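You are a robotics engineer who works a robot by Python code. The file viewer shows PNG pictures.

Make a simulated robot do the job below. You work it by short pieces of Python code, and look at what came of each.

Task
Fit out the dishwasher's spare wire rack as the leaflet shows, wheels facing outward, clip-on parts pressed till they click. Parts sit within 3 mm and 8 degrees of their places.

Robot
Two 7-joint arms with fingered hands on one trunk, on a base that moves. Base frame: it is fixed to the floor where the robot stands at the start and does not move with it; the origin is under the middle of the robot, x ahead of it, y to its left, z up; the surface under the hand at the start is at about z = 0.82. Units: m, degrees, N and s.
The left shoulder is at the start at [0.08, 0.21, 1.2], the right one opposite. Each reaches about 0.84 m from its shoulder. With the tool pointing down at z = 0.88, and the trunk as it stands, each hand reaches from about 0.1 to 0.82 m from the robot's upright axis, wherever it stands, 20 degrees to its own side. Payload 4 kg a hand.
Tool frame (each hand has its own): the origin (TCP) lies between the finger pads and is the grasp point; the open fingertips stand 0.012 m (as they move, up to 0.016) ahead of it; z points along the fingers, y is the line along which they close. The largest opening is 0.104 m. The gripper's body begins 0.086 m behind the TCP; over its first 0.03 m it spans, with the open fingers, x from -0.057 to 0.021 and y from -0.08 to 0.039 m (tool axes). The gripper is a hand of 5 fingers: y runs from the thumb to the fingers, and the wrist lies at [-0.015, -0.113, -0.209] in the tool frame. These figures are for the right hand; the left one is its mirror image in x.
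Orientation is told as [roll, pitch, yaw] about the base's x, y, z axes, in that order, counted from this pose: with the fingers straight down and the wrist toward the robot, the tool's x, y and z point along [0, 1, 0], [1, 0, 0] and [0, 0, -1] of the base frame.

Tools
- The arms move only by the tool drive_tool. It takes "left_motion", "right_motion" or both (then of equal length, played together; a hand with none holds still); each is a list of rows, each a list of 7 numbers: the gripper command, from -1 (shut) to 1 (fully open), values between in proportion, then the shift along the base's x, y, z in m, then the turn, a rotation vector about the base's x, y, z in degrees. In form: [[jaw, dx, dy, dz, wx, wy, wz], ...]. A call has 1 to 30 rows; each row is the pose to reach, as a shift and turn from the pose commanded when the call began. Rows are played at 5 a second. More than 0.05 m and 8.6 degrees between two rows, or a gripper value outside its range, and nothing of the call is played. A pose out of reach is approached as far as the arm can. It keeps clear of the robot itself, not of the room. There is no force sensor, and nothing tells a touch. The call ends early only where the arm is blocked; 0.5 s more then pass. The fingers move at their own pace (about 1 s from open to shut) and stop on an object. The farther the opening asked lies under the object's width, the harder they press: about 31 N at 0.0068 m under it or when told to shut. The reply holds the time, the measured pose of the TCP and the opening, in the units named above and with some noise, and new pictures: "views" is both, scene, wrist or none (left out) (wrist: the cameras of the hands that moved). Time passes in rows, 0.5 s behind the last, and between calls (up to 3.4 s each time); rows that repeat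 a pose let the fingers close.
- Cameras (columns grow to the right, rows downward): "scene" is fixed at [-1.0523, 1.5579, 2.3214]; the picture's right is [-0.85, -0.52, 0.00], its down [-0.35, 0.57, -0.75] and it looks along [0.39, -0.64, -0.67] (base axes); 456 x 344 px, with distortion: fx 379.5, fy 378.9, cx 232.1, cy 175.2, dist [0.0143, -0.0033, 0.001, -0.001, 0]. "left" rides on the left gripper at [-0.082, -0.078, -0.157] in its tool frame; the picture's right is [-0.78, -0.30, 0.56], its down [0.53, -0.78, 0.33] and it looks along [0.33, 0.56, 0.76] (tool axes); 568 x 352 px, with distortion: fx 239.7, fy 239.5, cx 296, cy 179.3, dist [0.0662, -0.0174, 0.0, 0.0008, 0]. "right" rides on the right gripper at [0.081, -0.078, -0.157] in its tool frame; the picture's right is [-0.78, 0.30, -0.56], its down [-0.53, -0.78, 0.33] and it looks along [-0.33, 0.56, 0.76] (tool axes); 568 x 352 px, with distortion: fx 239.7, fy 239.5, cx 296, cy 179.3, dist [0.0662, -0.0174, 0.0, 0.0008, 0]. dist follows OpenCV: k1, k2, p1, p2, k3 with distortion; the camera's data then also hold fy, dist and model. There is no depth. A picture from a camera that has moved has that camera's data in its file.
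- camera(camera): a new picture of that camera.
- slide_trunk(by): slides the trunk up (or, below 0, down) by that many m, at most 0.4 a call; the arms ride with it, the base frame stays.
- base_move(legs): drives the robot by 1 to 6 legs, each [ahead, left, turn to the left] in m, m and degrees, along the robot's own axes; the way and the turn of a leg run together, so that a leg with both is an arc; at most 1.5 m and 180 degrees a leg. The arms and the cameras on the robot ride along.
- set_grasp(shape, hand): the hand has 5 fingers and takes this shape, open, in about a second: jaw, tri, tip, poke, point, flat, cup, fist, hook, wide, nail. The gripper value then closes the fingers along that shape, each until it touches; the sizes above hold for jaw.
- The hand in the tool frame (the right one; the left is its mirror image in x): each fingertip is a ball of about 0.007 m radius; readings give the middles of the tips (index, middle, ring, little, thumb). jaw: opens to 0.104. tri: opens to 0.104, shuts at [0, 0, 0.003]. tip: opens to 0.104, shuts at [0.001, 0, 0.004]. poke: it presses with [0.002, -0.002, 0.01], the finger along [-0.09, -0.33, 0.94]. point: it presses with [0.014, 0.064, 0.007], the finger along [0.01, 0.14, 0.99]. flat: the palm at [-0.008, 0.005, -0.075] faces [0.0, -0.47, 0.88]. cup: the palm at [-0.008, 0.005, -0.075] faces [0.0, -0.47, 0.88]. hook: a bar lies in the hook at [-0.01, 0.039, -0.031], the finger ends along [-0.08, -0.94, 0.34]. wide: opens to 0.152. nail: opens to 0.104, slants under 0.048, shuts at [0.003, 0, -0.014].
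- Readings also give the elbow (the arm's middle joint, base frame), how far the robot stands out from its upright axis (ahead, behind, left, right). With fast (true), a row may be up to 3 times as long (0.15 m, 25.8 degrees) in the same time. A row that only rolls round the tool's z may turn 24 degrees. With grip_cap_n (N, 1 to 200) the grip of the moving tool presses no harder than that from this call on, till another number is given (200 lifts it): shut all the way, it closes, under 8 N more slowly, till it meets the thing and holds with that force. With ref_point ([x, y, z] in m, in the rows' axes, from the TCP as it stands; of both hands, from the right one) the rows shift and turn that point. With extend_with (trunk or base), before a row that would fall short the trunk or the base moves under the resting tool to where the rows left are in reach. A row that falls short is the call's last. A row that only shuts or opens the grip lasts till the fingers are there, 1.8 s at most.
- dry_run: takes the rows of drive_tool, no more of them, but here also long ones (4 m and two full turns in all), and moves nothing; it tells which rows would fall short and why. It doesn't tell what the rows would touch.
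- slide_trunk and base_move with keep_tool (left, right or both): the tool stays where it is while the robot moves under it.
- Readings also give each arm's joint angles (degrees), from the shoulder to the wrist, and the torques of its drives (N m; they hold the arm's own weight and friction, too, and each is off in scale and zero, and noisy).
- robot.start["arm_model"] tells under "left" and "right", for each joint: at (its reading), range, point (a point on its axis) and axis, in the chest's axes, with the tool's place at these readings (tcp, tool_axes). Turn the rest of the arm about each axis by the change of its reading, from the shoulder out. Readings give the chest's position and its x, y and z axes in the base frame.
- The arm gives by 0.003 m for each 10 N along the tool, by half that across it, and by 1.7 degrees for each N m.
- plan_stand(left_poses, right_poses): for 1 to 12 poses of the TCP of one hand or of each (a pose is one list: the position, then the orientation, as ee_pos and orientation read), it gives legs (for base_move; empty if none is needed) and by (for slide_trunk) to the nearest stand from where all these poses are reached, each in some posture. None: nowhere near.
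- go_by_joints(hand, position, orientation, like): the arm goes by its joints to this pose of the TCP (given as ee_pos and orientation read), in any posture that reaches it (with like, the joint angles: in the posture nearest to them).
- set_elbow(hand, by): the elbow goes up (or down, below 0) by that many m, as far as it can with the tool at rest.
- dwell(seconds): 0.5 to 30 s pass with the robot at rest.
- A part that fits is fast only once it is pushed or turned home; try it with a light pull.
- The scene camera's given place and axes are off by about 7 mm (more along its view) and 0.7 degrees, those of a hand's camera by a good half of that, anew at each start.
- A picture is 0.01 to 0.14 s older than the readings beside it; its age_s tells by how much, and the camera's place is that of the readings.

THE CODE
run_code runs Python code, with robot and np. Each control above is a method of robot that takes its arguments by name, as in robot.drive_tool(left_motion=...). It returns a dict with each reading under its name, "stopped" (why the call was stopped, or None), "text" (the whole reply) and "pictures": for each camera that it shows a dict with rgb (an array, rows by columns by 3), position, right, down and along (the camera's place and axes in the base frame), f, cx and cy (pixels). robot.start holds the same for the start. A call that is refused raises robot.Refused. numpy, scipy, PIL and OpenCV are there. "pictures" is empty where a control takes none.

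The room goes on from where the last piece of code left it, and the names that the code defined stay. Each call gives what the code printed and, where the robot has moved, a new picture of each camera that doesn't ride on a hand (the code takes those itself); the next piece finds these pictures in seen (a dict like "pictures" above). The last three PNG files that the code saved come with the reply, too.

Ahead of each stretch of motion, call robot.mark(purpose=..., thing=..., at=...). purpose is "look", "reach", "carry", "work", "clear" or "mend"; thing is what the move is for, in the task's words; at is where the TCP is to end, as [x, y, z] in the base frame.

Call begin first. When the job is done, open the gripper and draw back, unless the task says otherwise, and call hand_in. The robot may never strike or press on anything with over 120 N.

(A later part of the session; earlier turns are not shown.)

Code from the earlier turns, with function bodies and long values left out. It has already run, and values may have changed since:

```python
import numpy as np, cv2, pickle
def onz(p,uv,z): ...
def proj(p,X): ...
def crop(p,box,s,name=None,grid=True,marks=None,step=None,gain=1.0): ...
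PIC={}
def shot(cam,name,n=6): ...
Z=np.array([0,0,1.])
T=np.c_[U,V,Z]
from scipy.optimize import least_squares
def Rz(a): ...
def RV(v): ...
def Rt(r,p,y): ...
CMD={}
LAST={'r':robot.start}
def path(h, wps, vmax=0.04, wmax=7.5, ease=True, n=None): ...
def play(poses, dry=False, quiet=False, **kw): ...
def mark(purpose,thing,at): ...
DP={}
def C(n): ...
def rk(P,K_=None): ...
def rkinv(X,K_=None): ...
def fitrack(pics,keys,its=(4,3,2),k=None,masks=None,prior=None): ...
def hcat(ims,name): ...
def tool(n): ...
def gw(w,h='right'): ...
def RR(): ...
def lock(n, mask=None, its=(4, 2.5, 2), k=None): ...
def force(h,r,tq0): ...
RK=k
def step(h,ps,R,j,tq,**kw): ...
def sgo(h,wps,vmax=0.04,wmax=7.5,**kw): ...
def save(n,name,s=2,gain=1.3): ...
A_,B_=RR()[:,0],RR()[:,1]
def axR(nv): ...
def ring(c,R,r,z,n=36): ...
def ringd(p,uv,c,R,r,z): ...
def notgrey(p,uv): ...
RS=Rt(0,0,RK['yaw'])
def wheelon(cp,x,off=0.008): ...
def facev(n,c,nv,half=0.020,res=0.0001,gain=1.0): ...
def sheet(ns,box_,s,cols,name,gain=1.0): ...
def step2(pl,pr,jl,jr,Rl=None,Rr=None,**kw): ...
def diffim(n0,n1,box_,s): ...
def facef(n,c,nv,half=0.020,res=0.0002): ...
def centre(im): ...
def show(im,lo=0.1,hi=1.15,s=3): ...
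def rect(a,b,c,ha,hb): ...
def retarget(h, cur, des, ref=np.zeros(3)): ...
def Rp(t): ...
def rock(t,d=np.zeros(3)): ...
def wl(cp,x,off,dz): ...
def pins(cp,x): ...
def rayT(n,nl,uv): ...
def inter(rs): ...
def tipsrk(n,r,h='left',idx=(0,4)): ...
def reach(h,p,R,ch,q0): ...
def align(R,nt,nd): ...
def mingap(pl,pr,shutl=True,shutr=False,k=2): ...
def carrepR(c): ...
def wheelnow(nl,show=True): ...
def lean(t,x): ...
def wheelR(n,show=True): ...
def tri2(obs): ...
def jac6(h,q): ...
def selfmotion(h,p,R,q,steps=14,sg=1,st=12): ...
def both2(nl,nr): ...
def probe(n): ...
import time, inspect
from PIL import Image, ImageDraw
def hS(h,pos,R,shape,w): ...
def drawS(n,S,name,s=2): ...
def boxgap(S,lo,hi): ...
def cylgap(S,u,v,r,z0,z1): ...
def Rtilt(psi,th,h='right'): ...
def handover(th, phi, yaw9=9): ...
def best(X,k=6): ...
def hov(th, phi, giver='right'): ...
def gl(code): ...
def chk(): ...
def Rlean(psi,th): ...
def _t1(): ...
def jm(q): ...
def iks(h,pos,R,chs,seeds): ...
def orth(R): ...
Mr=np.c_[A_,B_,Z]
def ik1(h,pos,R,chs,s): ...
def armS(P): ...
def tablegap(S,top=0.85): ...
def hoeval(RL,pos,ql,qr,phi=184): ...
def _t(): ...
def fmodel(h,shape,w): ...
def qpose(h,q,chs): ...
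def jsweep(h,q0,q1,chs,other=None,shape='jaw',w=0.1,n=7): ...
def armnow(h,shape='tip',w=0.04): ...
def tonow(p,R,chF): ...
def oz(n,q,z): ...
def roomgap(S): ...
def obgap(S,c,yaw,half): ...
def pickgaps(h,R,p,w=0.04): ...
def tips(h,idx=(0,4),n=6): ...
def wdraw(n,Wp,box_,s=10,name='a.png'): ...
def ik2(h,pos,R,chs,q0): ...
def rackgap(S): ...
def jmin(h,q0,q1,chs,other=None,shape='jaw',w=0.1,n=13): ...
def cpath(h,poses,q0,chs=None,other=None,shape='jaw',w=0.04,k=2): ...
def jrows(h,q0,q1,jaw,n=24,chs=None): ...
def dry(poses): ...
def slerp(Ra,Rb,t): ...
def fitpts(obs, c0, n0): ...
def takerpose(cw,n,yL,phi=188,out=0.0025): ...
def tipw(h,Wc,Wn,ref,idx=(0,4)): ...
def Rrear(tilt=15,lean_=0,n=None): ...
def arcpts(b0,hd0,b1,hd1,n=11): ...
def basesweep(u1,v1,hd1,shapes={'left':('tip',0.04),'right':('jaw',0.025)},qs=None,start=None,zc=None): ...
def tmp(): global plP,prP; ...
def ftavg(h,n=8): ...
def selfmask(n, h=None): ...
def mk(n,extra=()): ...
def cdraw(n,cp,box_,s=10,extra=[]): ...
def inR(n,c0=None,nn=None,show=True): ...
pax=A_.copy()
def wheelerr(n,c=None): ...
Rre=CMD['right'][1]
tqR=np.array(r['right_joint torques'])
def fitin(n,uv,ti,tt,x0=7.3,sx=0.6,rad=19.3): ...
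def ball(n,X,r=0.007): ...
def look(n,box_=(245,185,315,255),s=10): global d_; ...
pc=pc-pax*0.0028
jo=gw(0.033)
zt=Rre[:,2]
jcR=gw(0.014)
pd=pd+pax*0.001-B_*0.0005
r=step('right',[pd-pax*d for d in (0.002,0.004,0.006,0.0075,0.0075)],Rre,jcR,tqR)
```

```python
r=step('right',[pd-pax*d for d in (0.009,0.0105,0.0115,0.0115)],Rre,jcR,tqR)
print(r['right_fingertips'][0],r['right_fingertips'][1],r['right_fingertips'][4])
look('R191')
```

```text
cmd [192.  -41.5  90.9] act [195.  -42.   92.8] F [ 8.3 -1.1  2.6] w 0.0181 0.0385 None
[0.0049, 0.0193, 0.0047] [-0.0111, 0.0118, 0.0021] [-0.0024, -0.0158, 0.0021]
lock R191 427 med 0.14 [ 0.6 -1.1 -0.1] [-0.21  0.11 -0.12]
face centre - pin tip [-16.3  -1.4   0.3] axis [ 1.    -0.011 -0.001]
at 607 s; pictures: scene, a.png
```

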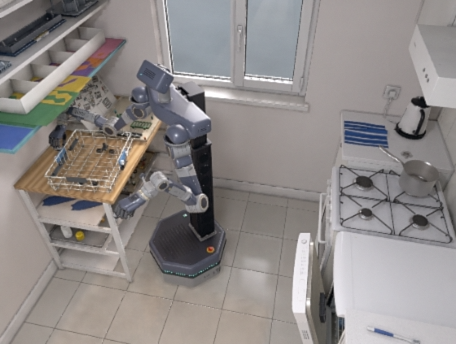

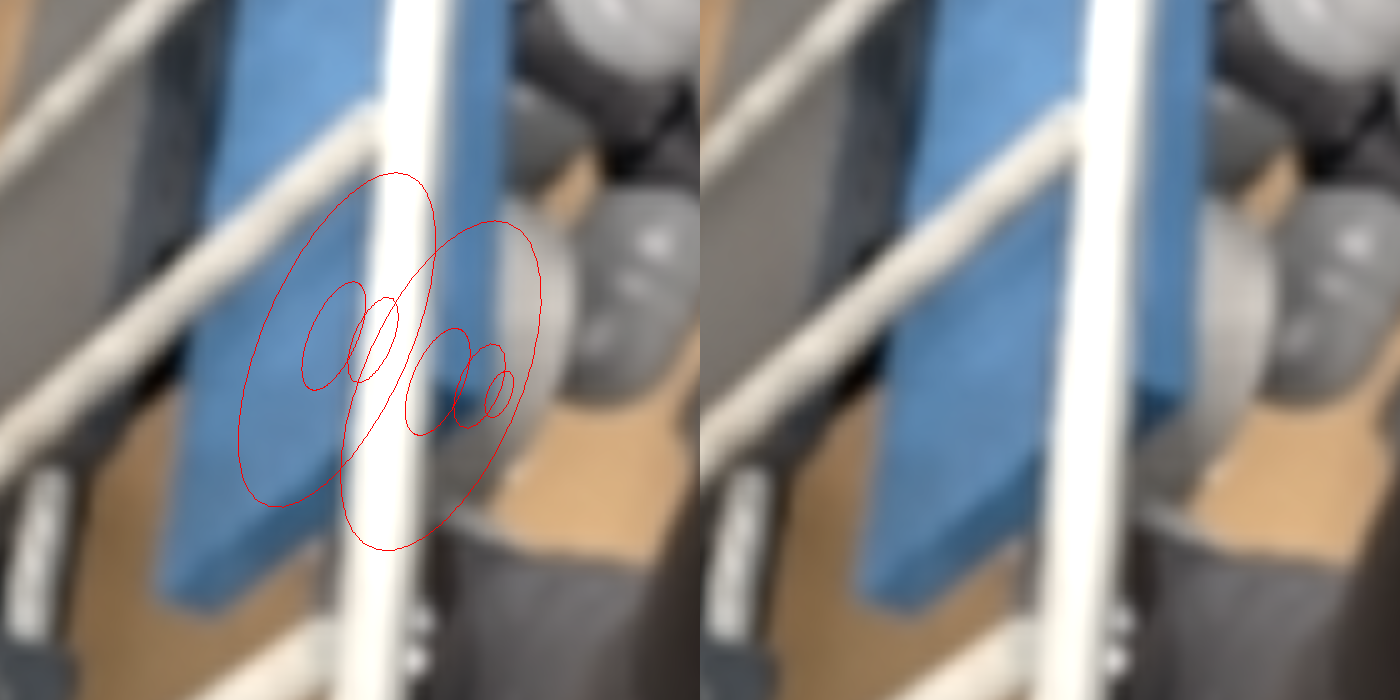

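```python
mark('work','rear right wheel: light pull test',pd+pax*0.002)
r=step('right',[pd-pax*d for d in (0.008,0.005,0.005)],Rre,jcR,tqR)
shot('right','R192')
r=step('right',[pd-pax*d for d in (0.003,0.001,0.0,0.0)],Rre,jcR,tqR)
print(r['right_fingertips'][0],r['right_fingertips'][4])
shot('right','R193')
sheet(['R189','R190','R191','R192','R193'],(270,195,310,245),8,5,'a.png',gain=1.4)
```

```text
cmd [198.5 -41.5  90.9] act [198.3 -40.2  92. ] F [ 1.  -1.5  2.1] w 0.018 0.0385 None
cmd [203.5 -41.5  90.9] act [202.  -40.8  92.2] F [-0.6 -0.6  1.3] w 0.0181 0.0385 None
[0.0056, 0.0202, 0.0049] [0.0, -0.0167, 0.0028]
at 608 s; pictures: scene, a.png
```

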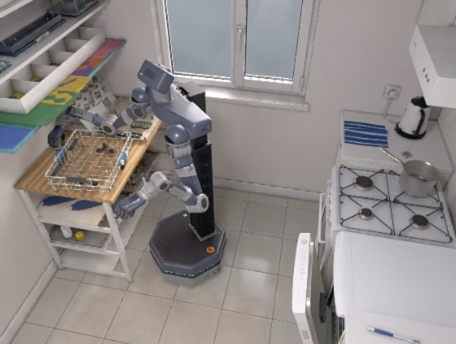

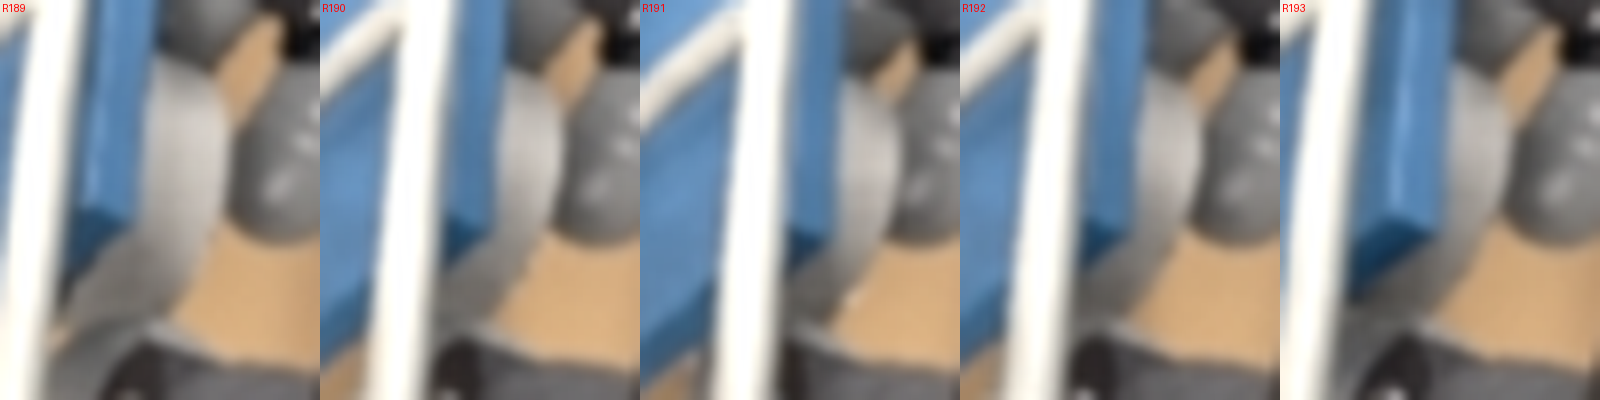

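```python
r=step('right',[pd+pax*d for d in (0.002,0.004,0.004)],Rre,jcR,tqR)
print(r['right_fingertips'][0],r['right_fingertips'][4])
shot('right','R194')
sheet(['R191','R192','R193','R194'],(265,195,310,245),8,4,'a.png',gain=1.4)
```

```text
cmd [207.5 -41.5  90.9] act [207.1 -41.1  92.1] F [-0.5 -0.3  0.8] w 0.0181 0.0385 None
[0.007, 0.0199, 0.0048] [0.0, -0.0166, 0.0011]
at 609 s; pictures: scene, a.png
```

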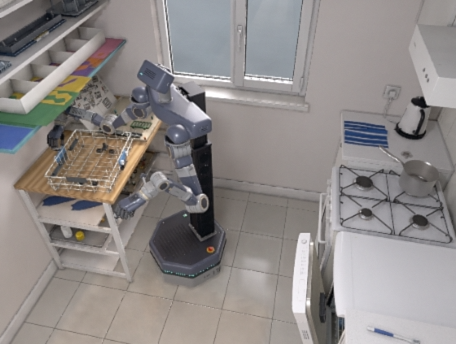

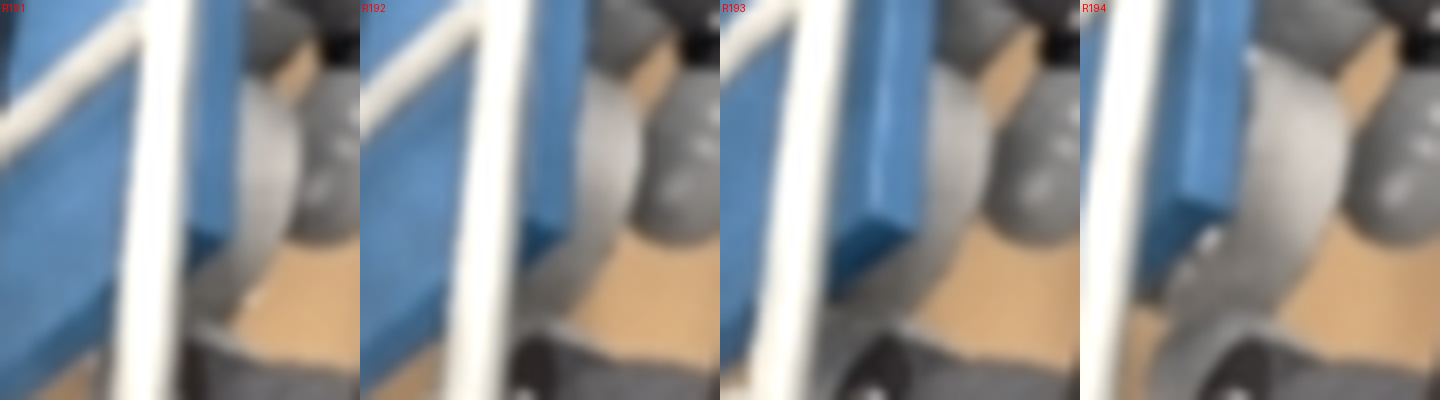

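```python
def edgepts(n,rows_,x0,x1,kind):
    im=PIC[n]['rgb'].astype(float); out=[]
    for y in rows_:
        v=im[y,x0:x1]
        if kind=='blue': s=v[:,2]-v[:,0]
        else: s=v.mean(1)
        d=-np.diff(s); i=int(np.argmax(d)); 
        if 0<i<len(d)-1:
            den=d[i-1]-2*d[i]+d[i+1]; out.append((x0+i+0.5+(0.5*(d[i-1]-d[i+1])/den if den else 0),y))
    return np.array(out)
def wheelgap(n,xc,xw):
    p=C(n); E=edgepts(n,range(206,220),xc-3,xc+4,'blue')
    ac=np.median([rkinv(np.ravel(onz(p,tuple(e),rk(np.array([0.185,-0.04,0.1085]))[2])))[0] for e in E])
    Ew=edgepts(n,range(211,218),xw-3,xw+4,'lum')
    def fn(a):
        return [ringd(p,rk(np.array([a[0],-0.040,0.0892])),axR(A_),0.01385,0,e) for e in Ew]
    s=least_squares(fn,[0.199],diff_step=1e-3); print(n,'carrier top edge a',round(ac*1000,1),'wheel outer face a',round(s.x[0]*1000,1),'diff',round((s.x[0]-ac)*1000,1))
for n_ in ('R192','R193','R194'): lock(n_,mk(n_),its=(3,2,2))
for n_,xc,xw in (('R188',290,300),('R190',292,300),('R191',294,302),('R192',292,300),('R193',291,299),('R194',285,298)): wheelgap(n_,xc,xw)
```

```text
lock R192 426 med 0.16 [-0.  -2.8  0.4] [-0.3   0.12  0.02]
lock R193 424 med 0.14 [ 0.8 -1.6 -0.3] [-0.3   0.1  -0.03]
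lock R194 403 med 0.14 [-0.  -1.4 -0.1] [-0.24  0.04  0.08]
Traceback (most recent call last):
  File "code381", line 17, in wheelgap
    s=least_squares(fn,[0.199],diff_step=1e-3); print(n,'carrier top edge a',round(ac*1000,1),'wheel outer face a',round(s.x[0]*1000,1),'diff',round((s.x[0]-ac)*1000,1))
  File "code381", line 16, in fn
    return [ringd(p,rk(np.array([a[0],-0.040,0.0892])),axR(A_),0.01385,0,e) for e in Ew]
            ~~~~~^^^^^^^^^^^^^^^^^^^^^^^^^^^^^^^^^^^^^^^^^^^^^^^^^^^^^^^^^^
  File "code215", line 3, in ringd
    P=proj(p,np.array(ring(c,R,r,z,180)))
                      ~~~~^^^^^^^^^^^^^
  File "code213", line 9, in ring
    def ring(c,R,r,z,n=36): return [c+R@np.array([r*np.cos(t),r*np.sin(t),z]) for t in np.linspace(0,2*np.pi,n+1)]
                                        ~~~~~~~~^^^^^^^^^^^^^^^^^^^^^^^^^^^^^
ValueError: setting an array element with a sequence. The requested array has an inhomogeneous shape after 1 dimensions. The detected shape was (3,) + inhomogeneous part.
at 609 s; pictures: none, as the robot has not moved
```

```python
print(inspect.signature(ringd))
def wheelgap(n,xc,xw):
    p=C(n); E=edgepts(n,range(206,220),xc-3,xc+4,'blue')
    ac=np.median([rkinv(np.ravel(onz(p,tuple(e),rk(np.array([0.185,-0.04,0.1085]))[2])))[0] for e in E])
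    Ew=edgepts(n,range(211,218),xw-3,xw+4,'lum')
    def fn(a):
        P=proj(p,np.array(ring(rk(np.array([a[0],-0.040,0.0892])),axR(A_),0.01385,0,720)))
        return [P[(np.abs(P[:,1]-e[1])<0.3)][:,0].max()-e[0] for e in Ew]
    aa=np.arange(0.194,0.208,0.0001); c=[abs(np.median(fn([a]))) for a in aa]; a=aa[np.argmin(c)]
    print(n,'carrier top edge a',round(ac*1000,1),'wheel outer face a',round(a*1000,1),'diff',round((a-ac)*1000,1))
for n_,xc,xw in (('R188',290,300),('R190',292,300),('R191',294,302),('R192',292,300),('R193',291,299),('R194',285,298)): wheelgap(n_,xc,xw)
```

```text
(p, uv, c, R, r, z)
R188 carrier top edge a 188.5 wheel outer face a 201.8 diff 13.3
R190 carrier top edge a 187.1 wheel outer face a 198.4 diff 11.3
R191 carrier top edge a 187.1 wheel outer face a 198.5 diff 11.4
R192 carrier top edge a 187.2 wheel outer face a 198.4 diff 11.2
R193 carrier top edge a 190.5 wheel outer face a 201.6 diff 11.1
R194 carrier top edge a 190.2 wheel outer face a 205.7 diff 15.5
at 609 s; pictures: none, as the robot has not moved
```

```python
mark('work','rear right wheel: press till it clicks',pd+pax*0.003)
jo=gw(0.033); jp=gw(0.006)
pe=pd+pax*0.0095+B_*0.0005
rr=[(pd-pax*0.001,Rre,jcR),(pd-pax*0.005,Rre,jcR),(pd-pax*0.005,Rre,jcR),(pd-pax*0.004,Rre,jo),(pd-pax*0.003,Rre,jo),(pd+pax*0.003,Rre,jo),(pe,Rre,jo),(pe+pax*0.001,Rre,jo),(pe+pax*0.001,Rre,jp),(pe+pax*0.001,Rre,jp),(pe+pax*0.001,Rre,jp)]
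r=play({'right':rr},quiet=True); print(r['stopped'])
def tipsR(h='right',idx=(0,4)): return [(rkinv(t)*1000).round(1).tolist() for t in tips(h,idx)]
print(tipsR(),force('right',r,tqR)@Rz(RK['yaw']))
shot('right','R195'); lock('R195',mk('R195'),its=(3,2,2))
crop(C('R195'),(245,185,315,255),10,'a.png',gain=1.4,step=5)
```

```text
None
[[208.3, -30.4, 91.4], [212.5, -46.2, 89.1]] [-0.16057155 -0.48395948  0.7       ]
lock R195 394 med 0.14 [ 0.9 -0.7  0.1] [-0.27  0.07 -0.03]
at 613 s; pictures: scene, a.png
```

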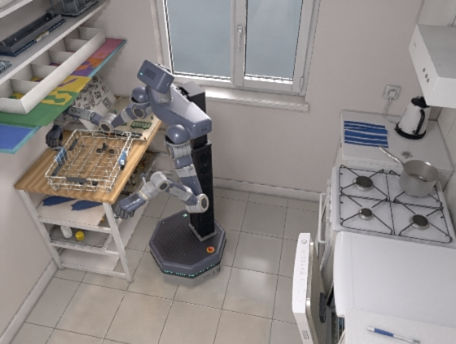

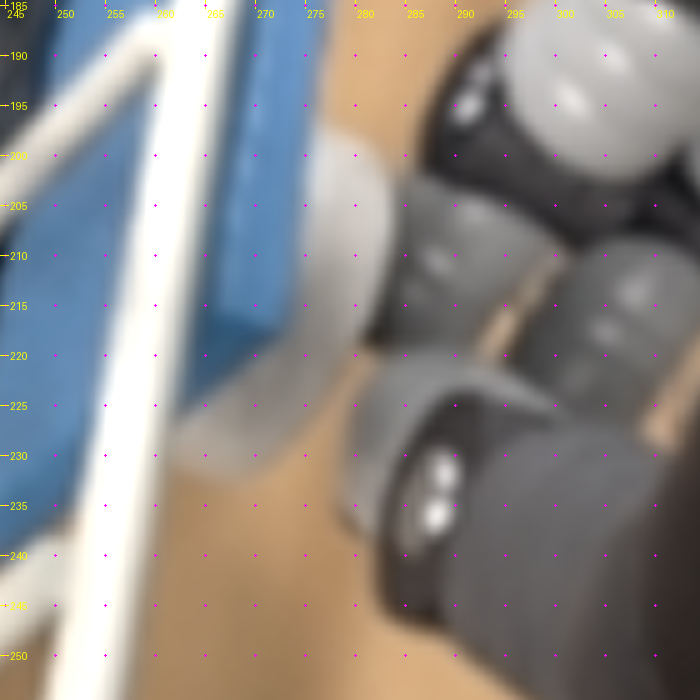

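```python
tt=tips('right',n=8); mid=tt.mean(0); p_,R_=CMD['right']
Q=RV(R_[:,2]*14.0); Rpr=Q@R_
des_=rk(np.array([0.2085-0.0009,-0.040+0.0007,0.0890]))
pf=des_+Q@(p_-mid)
r=step('right',[p_*0.5+pf*0.5],slerp(R_,Rpr,0.5),jp,tqR) if False else None
r=play({'right':[((p_+pf)/2,slerp(R_,Rpr,0.5),jp),(pf,Rpr,jp),(pf,Rpr,jp)]},quiet=True); print(r['stopped'],tipsR())
tqR=np.array(r['right_joint torques'])
def gp(n,xc,xw):
    shot('right',n); lock(n,mk(n),its=(3,2,2))
r=step('right',[pf-pax*d for d in (0.002,0.004,0.006,0.007,0.007)],Rpr,jp,tqR); print(tipsR())
shot('right','R196'); lock('R196',mk('R196'),its=(3,2,2))
crop(C('R196'),(245,185,315,255),10,'a.png',gain=1.4,step=5)
```

```text
None [[207.2, -31.6, 89.8], [204.5, -51.7, 84.2]]
cmd [203.6 -42.7  89.4] act [205.5 -43.   91.8] F [ 4.8 -1.1  1.2] w 0.0059 0.0385 None
[[202.9, -29.6, 91.1], [202.8, -52.0, 86.6]]
lock R196 392 med 0.17 [ 0.  -1.8 -0.6] [-0.25  0.19 -0.07]
at 615 s; pictures: scene, a.png
```

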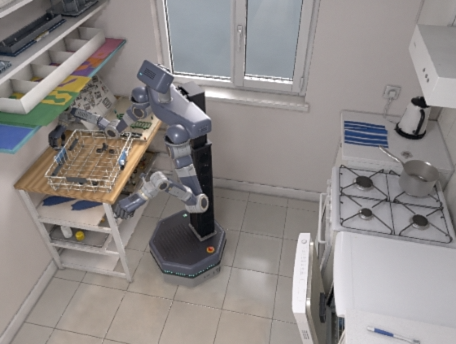

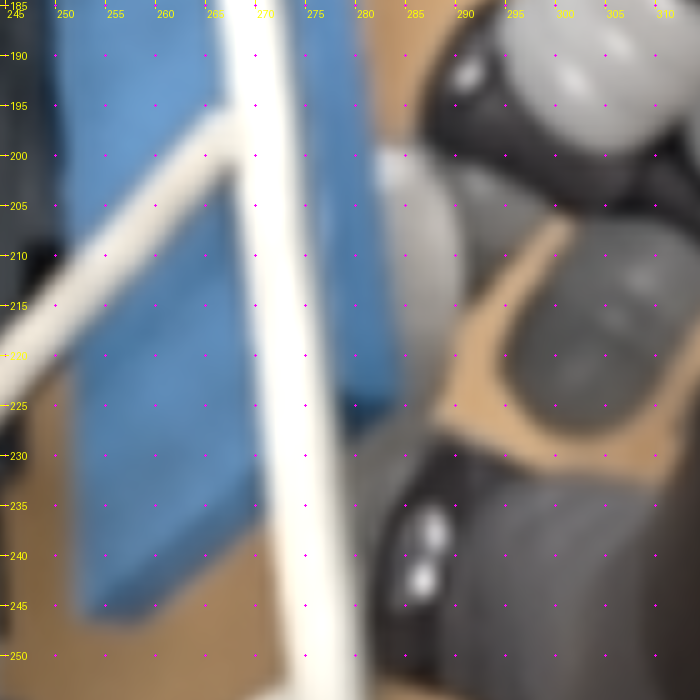

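```python
def wheelgap(n,bb=-0.040,show=True):
    p=C(n); zc=rk(np.array([0.185,bb,0.1085]))[2]
    E=[]
    for db in np.linspace(-0.012,0.012,9):
        q=np.ravel(proj(p,rk(np.array([0.188,bb+db,0.1085])))); e=edgepts(n,[int(round(q[1]))],int(q[0])-4,int(q[0])+6,'blue')
        if len(e): E.append(rkinv(np.ravel(onz(p,tuple(e[0]),zc)))[0])
    ac=np.median(E)
    P=proj(p,np.array(ring(rk(np.array([ac+0.011,bb,0.0892])),axR(A_),0.01385,0,360))); i=P[:,0].argmax()
    Ew=edgepts(n,range(int(P[i,1])-2,int(P[i,1])+4),int(P[i,0])-3,int(P[i,0])+5,'lum')
    def fn(a):
        P=proj(p,np.array(ring(rk(np.array([a,bb,0.0892])),axR(A_),0.01385,0,720)))
        return [P[(np.abs(P[:,1]-e[1])<0.3)][:,0].max()-e[0] for e in Ew]
    aa=np.arange(0.194,0.208,0.0001); a=aa[np.argmin([abs(np.median(fn(a))) for a in aa])]
    print(n,'carrier',round(ac*1000,1),'wheel',round(a*1000,1),'diff',round((a-ac)*1000,1))
for n_ in ('R191','R193','R195','R196'): wheelgap(n_)
jp=gw(0.004); pf2=pf+B_*0.0015
r=step('right',[pf2-pax*d for d in (0.006,0.008,0.010,0.011,0.011)],Rpr,jp,tqR); print(tipsR())
shot('right','R197'); lock('R197',mk('R197'),its=(3,2,2)); wheelgap('R197')
sheet(['R196','R197'],(260,190,310,245),12,2,'a.png',gain=1.4)
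```

```text
R191 carrier 187.2 wheel 198.5 diff 11.3
R193 carrier 190.6 wheel 201.7 diff 11.1
R195 carrier 188.1 wheel 198.7 diff 10.6
R196 carrier 187.7 wheel 198.2 diff 10.5
cmd [199.6 -41.2  89.4] act [202.9 -43.4  92.1] F [ 7.6 -2.8  1.5] w 0.0032 0.0385 None
[[200.6, -31.9, 90.1], [200.7, -51.9, 86.7]]
lock R197 393 med 0.16 [ 2.4 -0.4 -0.3] [-0.23  0.13  0.03]
R197 carrier 187.6 wheel 198.1 diff 10.5
at 617 s; pictures: scene, a.png
```

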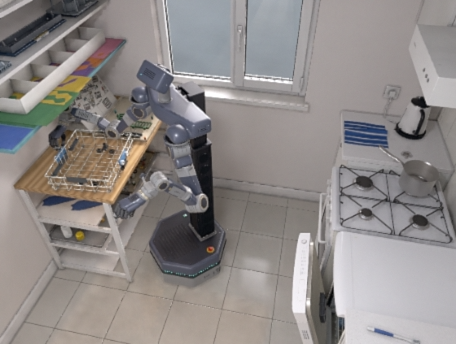

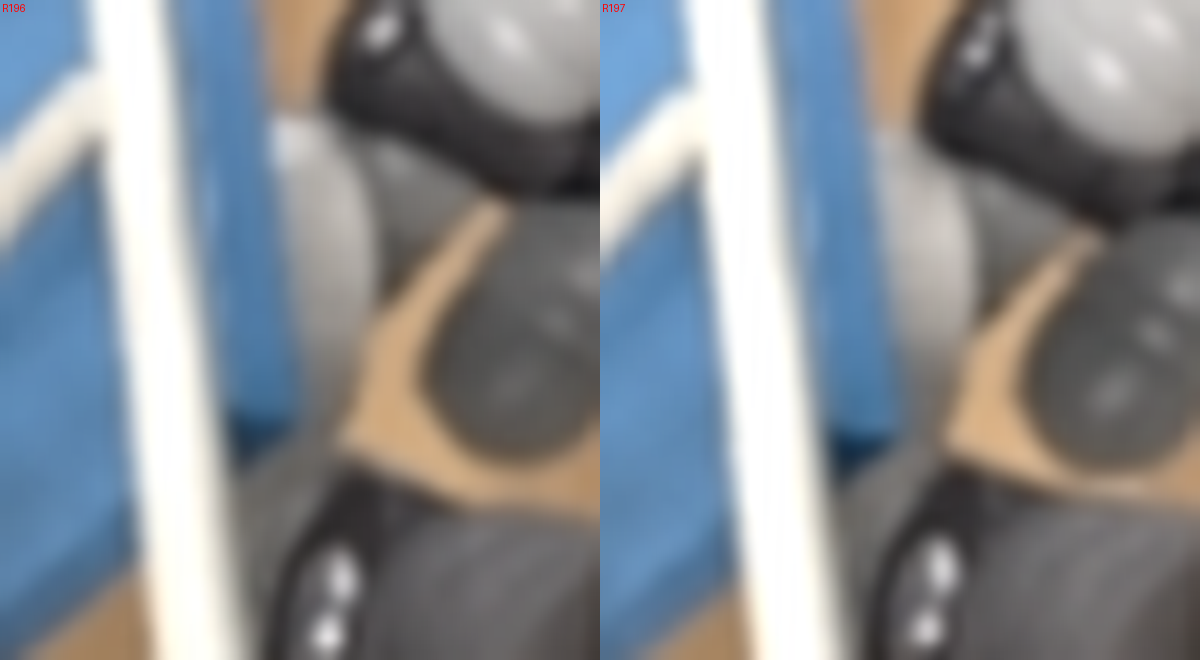

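```python
def tmp():
  global plB
  SR=armnow('right','jaw',0.01)
  for yaw in (7,-5):
    Rb=Rt(0,0,yaw); p1=rk(np.array([-0.1765,0.100,0.17])); p2=rk(np.array([-0.1765,0.100,0.084]))
    plB=path('left',[(p1,Rb,gw(0.034,'left')),(p2,Rb,gw(0.034,'left'))],0.045)
    print(len(plB),dry({'left':plB})[:200].split('\n')[0]); cpath('left',plB,LAST['r']['left_joint angles'],other=SR,shape='tip',w=0.034)
tmp()
k_=fitrack([C('R197')],['u','v','yaw'],masks=[mk('R197')]) if False else None
print(DP['R196'],DP['R197'])
```

```text
15 every row is in reach
room,table,rack,other,jm,-e [ 0.294  0.043 -0.01   0.061  5.34  -0.003] [ -9.  42. -71. 105.  14. -92.  50.]
15 every row is in reach
room,table,rack,other,jm,-e [ 0.291  0.043 -0.01   0.081  6.097 -0.003] [ -4.  43. -72. 106.  21. -85.  38.]
[ 0.60969289 -1.66340701 -0.59218581 -0.24684289  0.19057208 -0.06613623] [ 2.34668927  0.43983509 -0.30925974 -0.23121145  0.12527785  0.03021698]
at 617 s; pictures: scene
```

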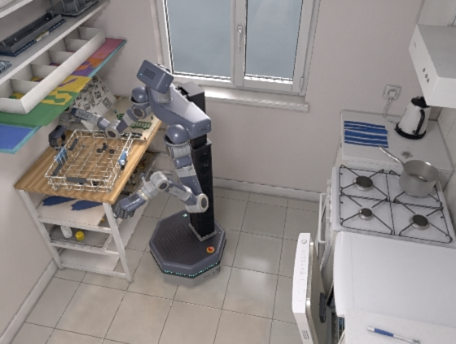

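```python
Rb=Rt(0,0,5); jl=gw(0.034,'left')
p1=rk(np.array([-0.1785,0.100,0.165])); p2=rk(np.array([-0.1785,0.100,0.128]))
mark('reach','rack front rim, to steady the rack',rk(np.array([-0.1785,0.1,0.08])))
r=sgo('left',[(p1,Rb,jl),(p2,Rb,jl)],0.045)
shot('left','L196'); lock('L196',mk('L196'),its=(5,4,3,2)); tp,tR=tool('L196'); print(rkinv(tp)*1000)
tqL=np.array(r['left_joint torques']); save('L196','a.png')
```

```text
t 621.0 stopped None base [0.0609, 0.3111, 64.5] chest [0.0677, 0.3126, 1.204]
  left uvz [0.4936 0.3912 0.9502] ori [-0.1  0.1  4.9] err [-1.5  1.5  1.8] [-0.1  0.1 -0.1] w 0.0343 elb [0.244 0.614 0.998] 
    q [-11.6, 48.7, -65.9, 108.5, 20.5, -98.0, 49.5] tq [-2.15, 11.34, 3.58, 2.33, -0.7, 0.37, 0.07]
lock L196 554 med 0.1 [ 2.9  1.6 -0.9] [-0.03 -0.12 -0.08]
[-175.97767811  101.78716271  126.71694874]
at 621 s; pictures: scene, a.png
```

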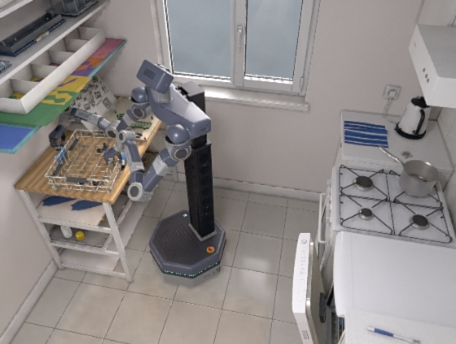

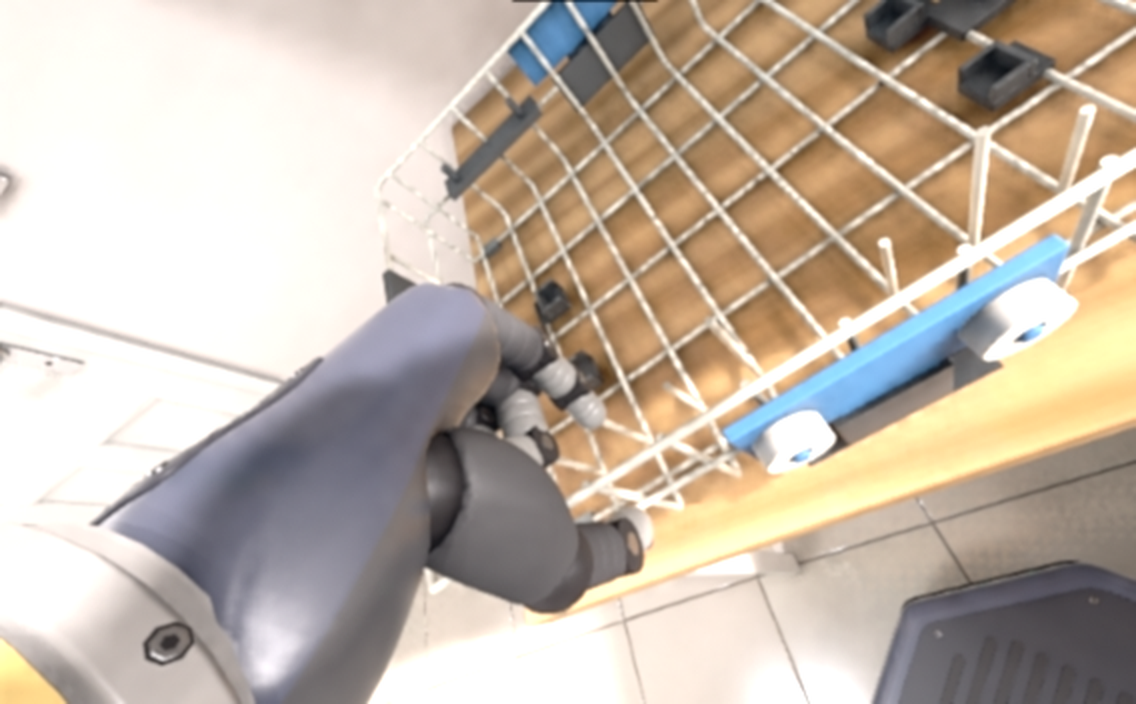

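```python
mark('work','rack front rim, steady the rack',rk(np.array([-0.1785,0.1,0.07])))
pB=lambda c: rk(np.array([-0.1790,0.0985,c]))
r=step('left',[pB(c) for c in (0.112,0.097,0.087,0.080,0.076,0.076)],Rb,gw(0.02,'left'),tqL)
```

```text
cmd [-179.    98.5   76. ] act [-177.5  101.4   84.7] F [ 6.8  1.7 18.3] w 0.0216 0.0216 None
at 623 s; pictures: scene
```

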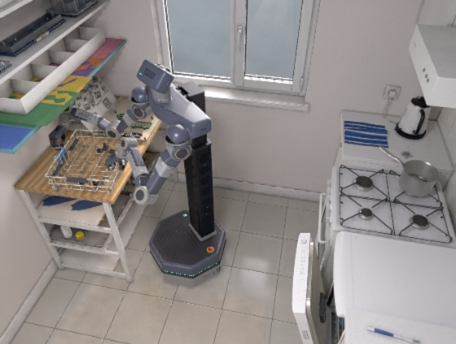

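```python
pBl=rk(np.array([-0.1715,0.0995,0.073])); jl=gw(0.02,'left')
r=step2([pBl]*2,[pf2-pax*0.011]*2,jl,jp); print(tipsR())
r=step2([pBl+A_*0.001,pBl+A_*0.002,pBl+A_*0.003,pBl+A_*0.003],[pf2-pax*d+B_*0.001 for d in (0.013,0.015,0.017,0.017)],jl,jp); print(tipsR())
shot('right','R198'); lock('R198',mk('R198'),its=(3,2,2)); wheelgap('R198')
sheet(['R197','R198'],(260,190,310,245),12,2,'a.png',gain=1.4)
```

```text
left cmd [-171.5   99.5   73. ] act [-170.3  101.    77.5] F [5.8 0.2 7.4] w 0.0218 None
right cmd [199.6 -41.2  89.4] act [201.  -41.1  92.2] F [ 4.8 -0.9  2.9] w 0.0 None
[[198.8, -30.6, 90.9], [200.8, -44.9, 88.7]]
left cmd [-168.5   99.5   73. ] act [-171.   101.2   74.1] F [ 1.4 -0.2 -1.9] w 0.0217 None
right cmd [193.6 -40.2  89.4] act [197.  -40.9  92.6] F [ 7.7 -2.   4.1] w 0.0 None
[[194.9, -30.5, 91.3], [197.8, -44.8, 89.6]]
lock R198 227 med 0.1 [ 1.9 -0.8 -0.8] [-0.04  0.01  0.13]
numpy/_core/fromnumeric.py:3860: RuntimeWarning: Mean of empty slice.
  return _methods._mean(a, axis=axis, dtype=dtype,
numpy/_core/_methods.py:144: RuntimeWarning: invalid value encountered in scalar divide
  ret = ret.dtype.type(ret / rcount)
R198 carrier 189.7 wheel 194.0 diff 4.3
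at 625 s; pictures: scene, a.png
```

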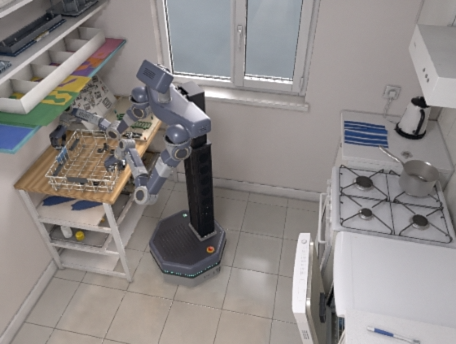

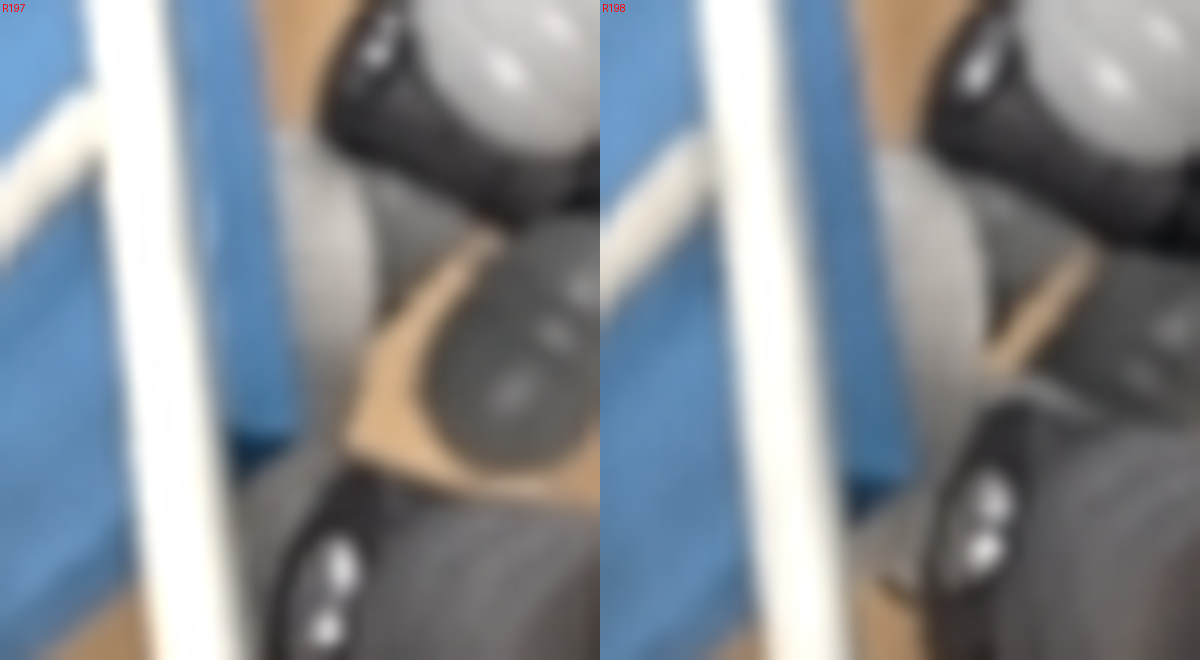

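```python
shot('left','L197'); lock('L197',mk('L197'),its=(8,6,4,3,2)); DP['R198']=np.zeros(6); lock('R198',mk('R198'),its=(8,6,4,3,2)); wheelgap('R198')
for n_ in ('L197','R198'): print(n_,(rkinv(tool(n_)[0])*1000).round(1))
print(LAST['r']['left_fingertips'])
save('L197','a.png'); save('R198','b.png')
```

```text
lock L197 427 med 0.1 [ 7.9  0.6 -1.1] [-0.02 -0.2   0.06]
lock R198 390 med 0.14 [ 6.9 -0.4  0.1] [-0.25  0.08  0.26]
R198 carrier 186.9 wheel 197.8 diff 10.9
L197 [-163.   100.8   73. ]
R198 [203.8 -42.2  92.7]
[[-0.0006, 0.0173, 0.0038], [0.0096, -0.0044, -0.0469], [0.0256, -0.0083, -0.0534], [0.036, -0.0076, -0.0621], [0.0004, -0.0181, 0.0029]]
at 625 s; pictures: a.png, b.png
```

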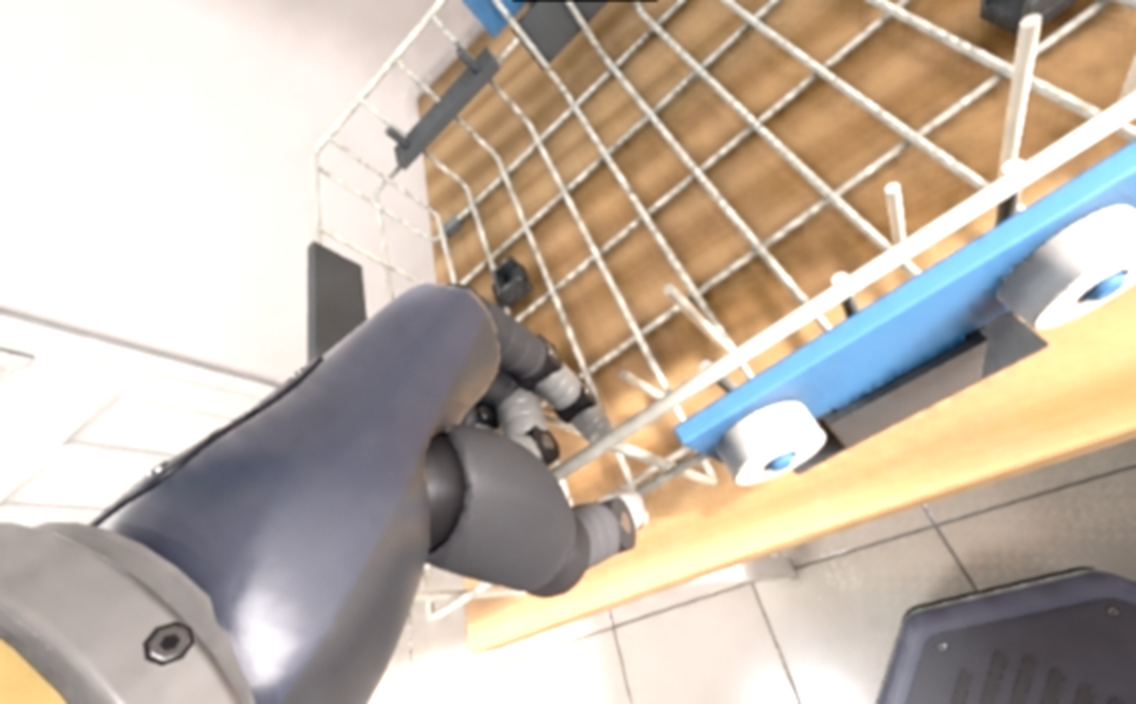

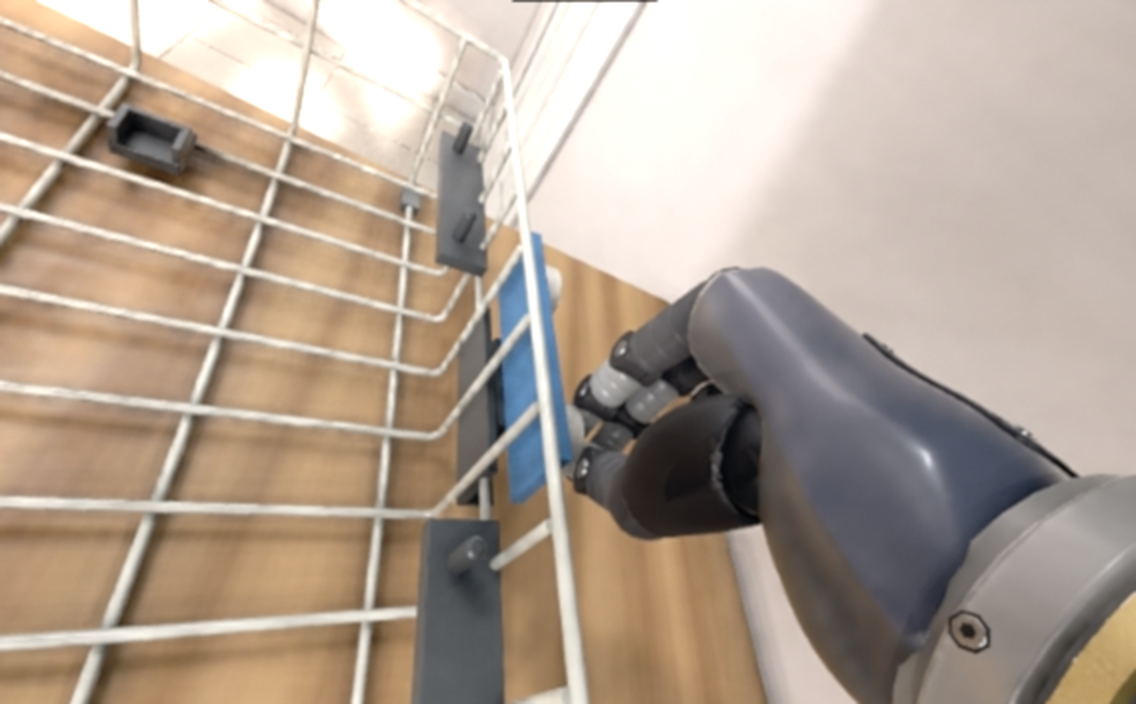

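```python
def refit(ns,keys=('u','v','yaw')):
    global A_,B_,Mr
    for n in ns: DP.pop(n,None)
    k=fitrack([C(n) for n in ns],list(keys),its=(8,6,4,3,2),k=dict(RK),masks=[mk(n) for n in ns]); return k
RK0=dict(RK); k_=refit(['L197','R198']); print(type(k_), {x:round(float((k_ if isinstance(k_,dict) else RK)[x]),4) for x in ('u','v','yaw')}, RK['u'])
```

```text
n [420, 363] med 0.511 {'u': 0.6777, 'v': 0.3121, 'yaw': 7.1771}
<class 'dict'> {'u': 0.6777, 'v': 0.3121, 'yaw': 7.1771} 0.6845049886325086
at 625 s; pictures: none, as the robot has not moved
```

```python
def setrack(k):
    global A_,B_,Mr,RS
    RK.update({x:k[x] for x in ('u','v','yaw')}); Q=RR(); A_=T@Rz(RK['yaw'])[:,0]; B_=T@Rz(RK['yaw'])[:,1]; Mr=np.c_[A_,B_,Z]; RS=Rt(0,0,RK['yaw'])
setrack(k_)
for n_ in ('L197','R198'): lock(n_,mk(n_),its=(3,2))
pax=A_.copy(); ptip=rk(np.array([0.2013,-0.0401,0.0892]))
pl0=CMD['left'][0].copy(); pr0=CMD['right'][0].copy(); jp=gw(0.009)
mark('work','rear right wheel: press till it clicks',pr0-pax*0.006)
r=step2([pl0,pl0+A_*0.001,pl0+A_*0.002,pl0+A_*0.003,pl0+A_*0.003],[pr0+pax*d-B_*0.0015-Z*0.002 for d in (0.005,0.009,0.009,0.009,0.009)],jl,jp,grip_cap_n=30); print(tipsR())
r=step2([pl0+A_*d for d in (0.004,0.005,0.006,0.006)],[pr0+pax*d-B_*0.0015-Z*0.002 for d in (0.006,0.002,-0.002,-0.002)],jl,jp); print(tipsR())
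```

```text
lock L197 427 med 0.1 [ 1.  0. -1.] [-0.03 -0.19  0.17]
lock R198 391 med 0.15 [ 0.1 -0.1  0.1] [-0.25  0.08  0.38]
left cmd [-158.4   99.2   73. ] act [-162.   100.    72.7] F [ 1.9 -0.  -2.4] w 0.0217 None
right cmd [209.3 -42.8  87.4] act [208.8 -43.6  90.2] F [ 0.8 -1.7  1.8] w 0.0109 None
[[207.4, -30.2, 89.3], [203.5, -56.2, 83.7]]
left cmd [-155.4   99.2   73. ] act [-156.6  101.5   72.9] F [ 0.7  0.1 -1.5] w 0.0217 None
right cmd [198.3 -42.8  87.4] act [200.5 -44.3  88.7] F [ 7.6 -4.1  1.3] w 0.0073 None
[[199.7, -29.2, 87.9], [198.1, -56.0, 82.1]]
at 628 s; pictures: scene
```

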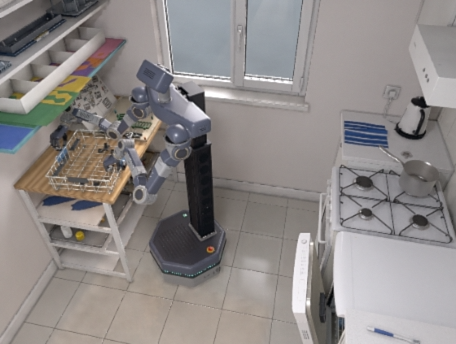

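```python
jp=gw(0.006); pr1=pr0+B_*0.001-Z*0.0015
r=step2([pl0+A_*d for d in (0.007,0.009,0.011,0.012,0.012)],[pr0+pax*0.004-B_*0.0015-Z*0.002]+[pr1+pax*d for d in (0.006,0.006,0.005,0.005)],jl,jp); print(tipsR())
shot('left','L198'); lock('L198',mk('L198'),its=(6,4,3,2)); print((rkinv(tool('L198')[0])*1000).round(1)); crop(C('L198'),(220,170,380,310),5,'a.png',gain=1.2)
```

```text
left cmd [-149.4   99.2   73. ] act [-152.9   99.5   73. ] F [-3.4  0.1 -2.8] w 0.0237 None
right cmd [205.3 -40.3  87.9] act [203.6 -38.8  89.6] F [ 1.3 -0.7  1.7] w 0.0033 None
[[201.2, -27.1, 88.6], [202.4, -45.9, 85.1]]
lock L198 435 med 0.1 [ 2.1 -0.4 -0.5] [-0.   -0.14  0.22]
[-150.9   98.8   72.5]
at 629 s; pictures: scene, a.png
```

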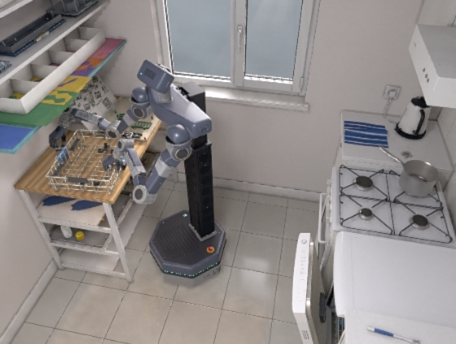

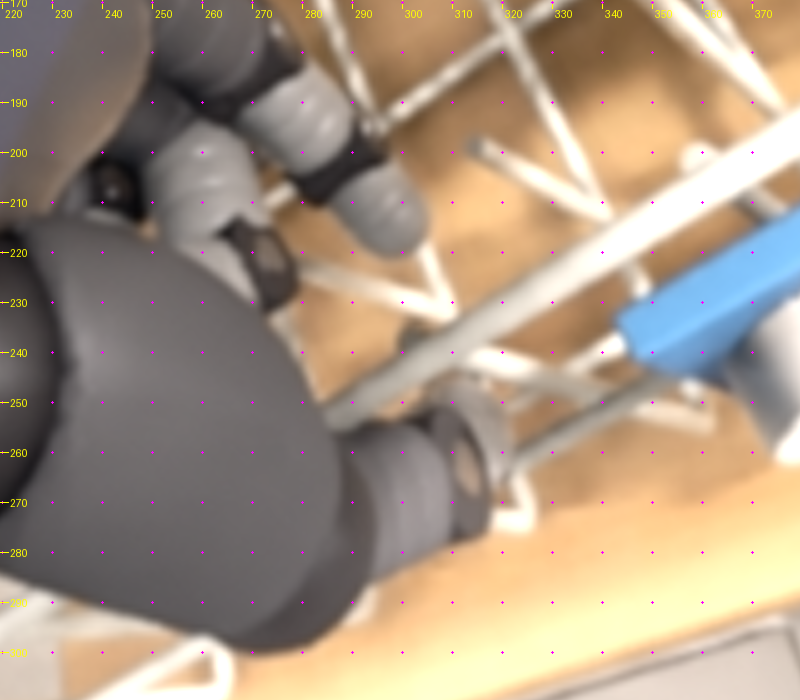

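```python
pr1=pr1-B_*0.0015+Z*0.0005
r=step2([pl0+A_*d for d in (0.012,0.013,0.015,0.016,0.016)],[pr1+pax*d for d in (0.006,0.002,-0.002,-0.005,-0.005)],jl,jp); print(tipsR())
r=step2([pl0+A_*d for d in (0.018,0.020,0.020)],[pr1+pax*d for d in (-0.008,-0.011,-0.011)],jl,jp); print(tipsR())
shot('right','R199'); lock('R199',mk('R199'),its=(6,4,3,2)); wheelgap('R199')
sheet(['R197','R199'],(260,190,310,245),12,2,'a.png',gain=1.4)
```

```text
left cmd [-145.4   99.2   73. ] act [-152.4   99.9   72.9] F [-14.1   0.2   0.8] w 0.0232 None
right cmd [195.3 -41.8  88.4] act [200.1 -40.7  90.4] F [11.9 -1.4  2.2] w 0.0053 None
[[200.3, -26.3, 90.4], [202.0, -47.9, 88.5]]
left cmd [-141.4   99.2   73. ] act [-150.8   97.9   71.7] F [-22.9   3.6   1.1] w 0.0237 None
right cmd [189.3 -41.8  88.4] act [198.1 -44.9  91.7] F [20.3 -4.3  1.7] w 0.005 None
[[199.1, -29.9, 91.1], [202.5, -52.0, 89.2]]
lock R199 400 med 0.19 [1.8 2.8 0.2] [-0.21 -0.03  0.73]
R199 carrier 187.2 wheel 198.6 diff 11.4
at 632 s; pictures: scene, a.png
```

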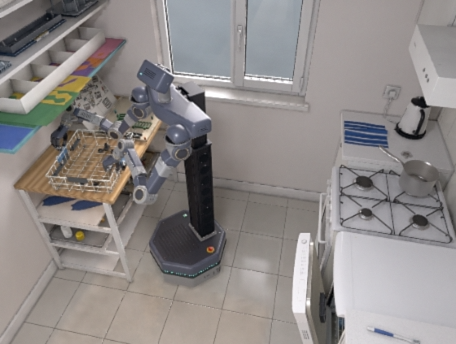

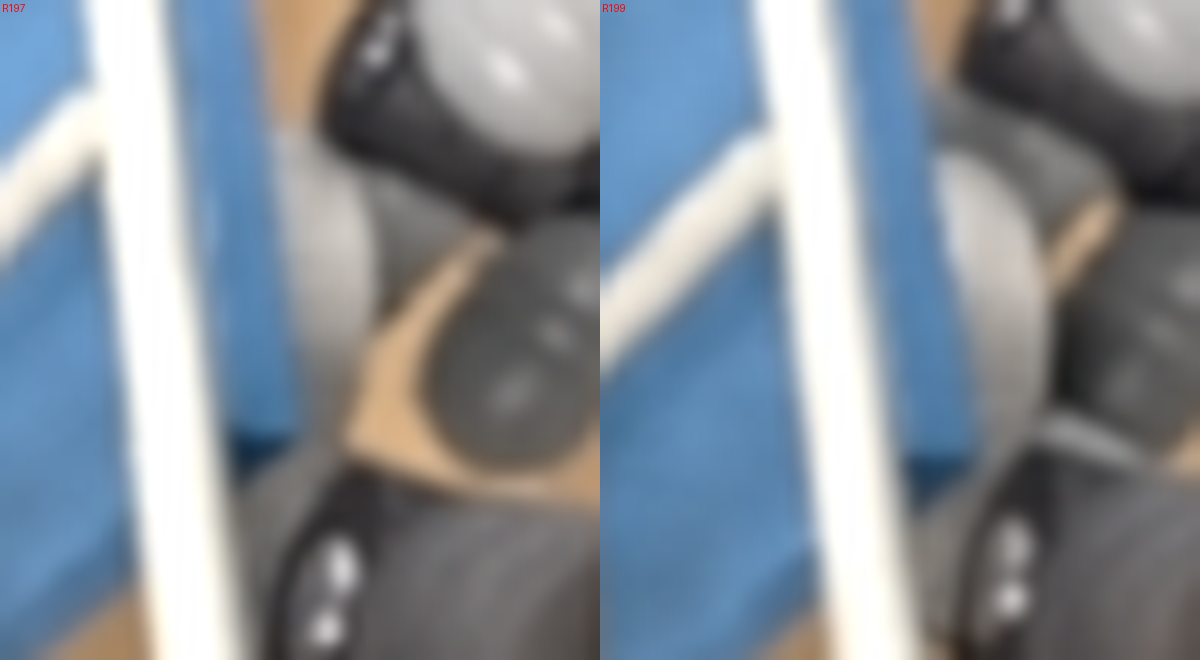

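```python
jo=gw(0.035)
r=step2([pl0+A_*d for d in (0.016,0.012,0.009,0.008,0.008)],[pr1+pax*d for d in (-0.004,0.003,0.008,0.010,0.010)],jl,jp)
shot('right','R200'); shot('left','L199'); k_=refit(['L199','R200']); setrack(k_)
for n_ in ('L199','R200'): lock(n_,mk(n_),its=(3,2))
wheelgap('R200'); pax=A_.copy(); ptip=rk(np.array([0.2013,-0.0401,0.0892]))
sheet(['R195','R200'],(255,185,305,245),12,2,'a.png',gain=1.4)
```

```text
left cmd [-153.4   99.2   73. ] act [-156.9  101.    73.1] F [-0.  -0.1 -3.6] w 0.0198 None
right cmd [210.3 -41.8  88.4] act [208.7 -42.9  89.6] F [-0.3 -0.7  1.3] w 0.0073 None
n [460, 377] med 0.356 {'u': 0.6756, 'v': 0.3119, 'yaw': 6.2604}
lock L199 467 med 0.11 [ 1.   0.1 -1.1] [-0.01 -0.17  0.11]
lock R200 383 med 0.17 [ 0.   0.1 -0. ] [-0.22  0.12  0.21]
R200 carrier 187.8 wheel 198.4 diff 10.6
at 633 s; pictures: scene, a.png
```

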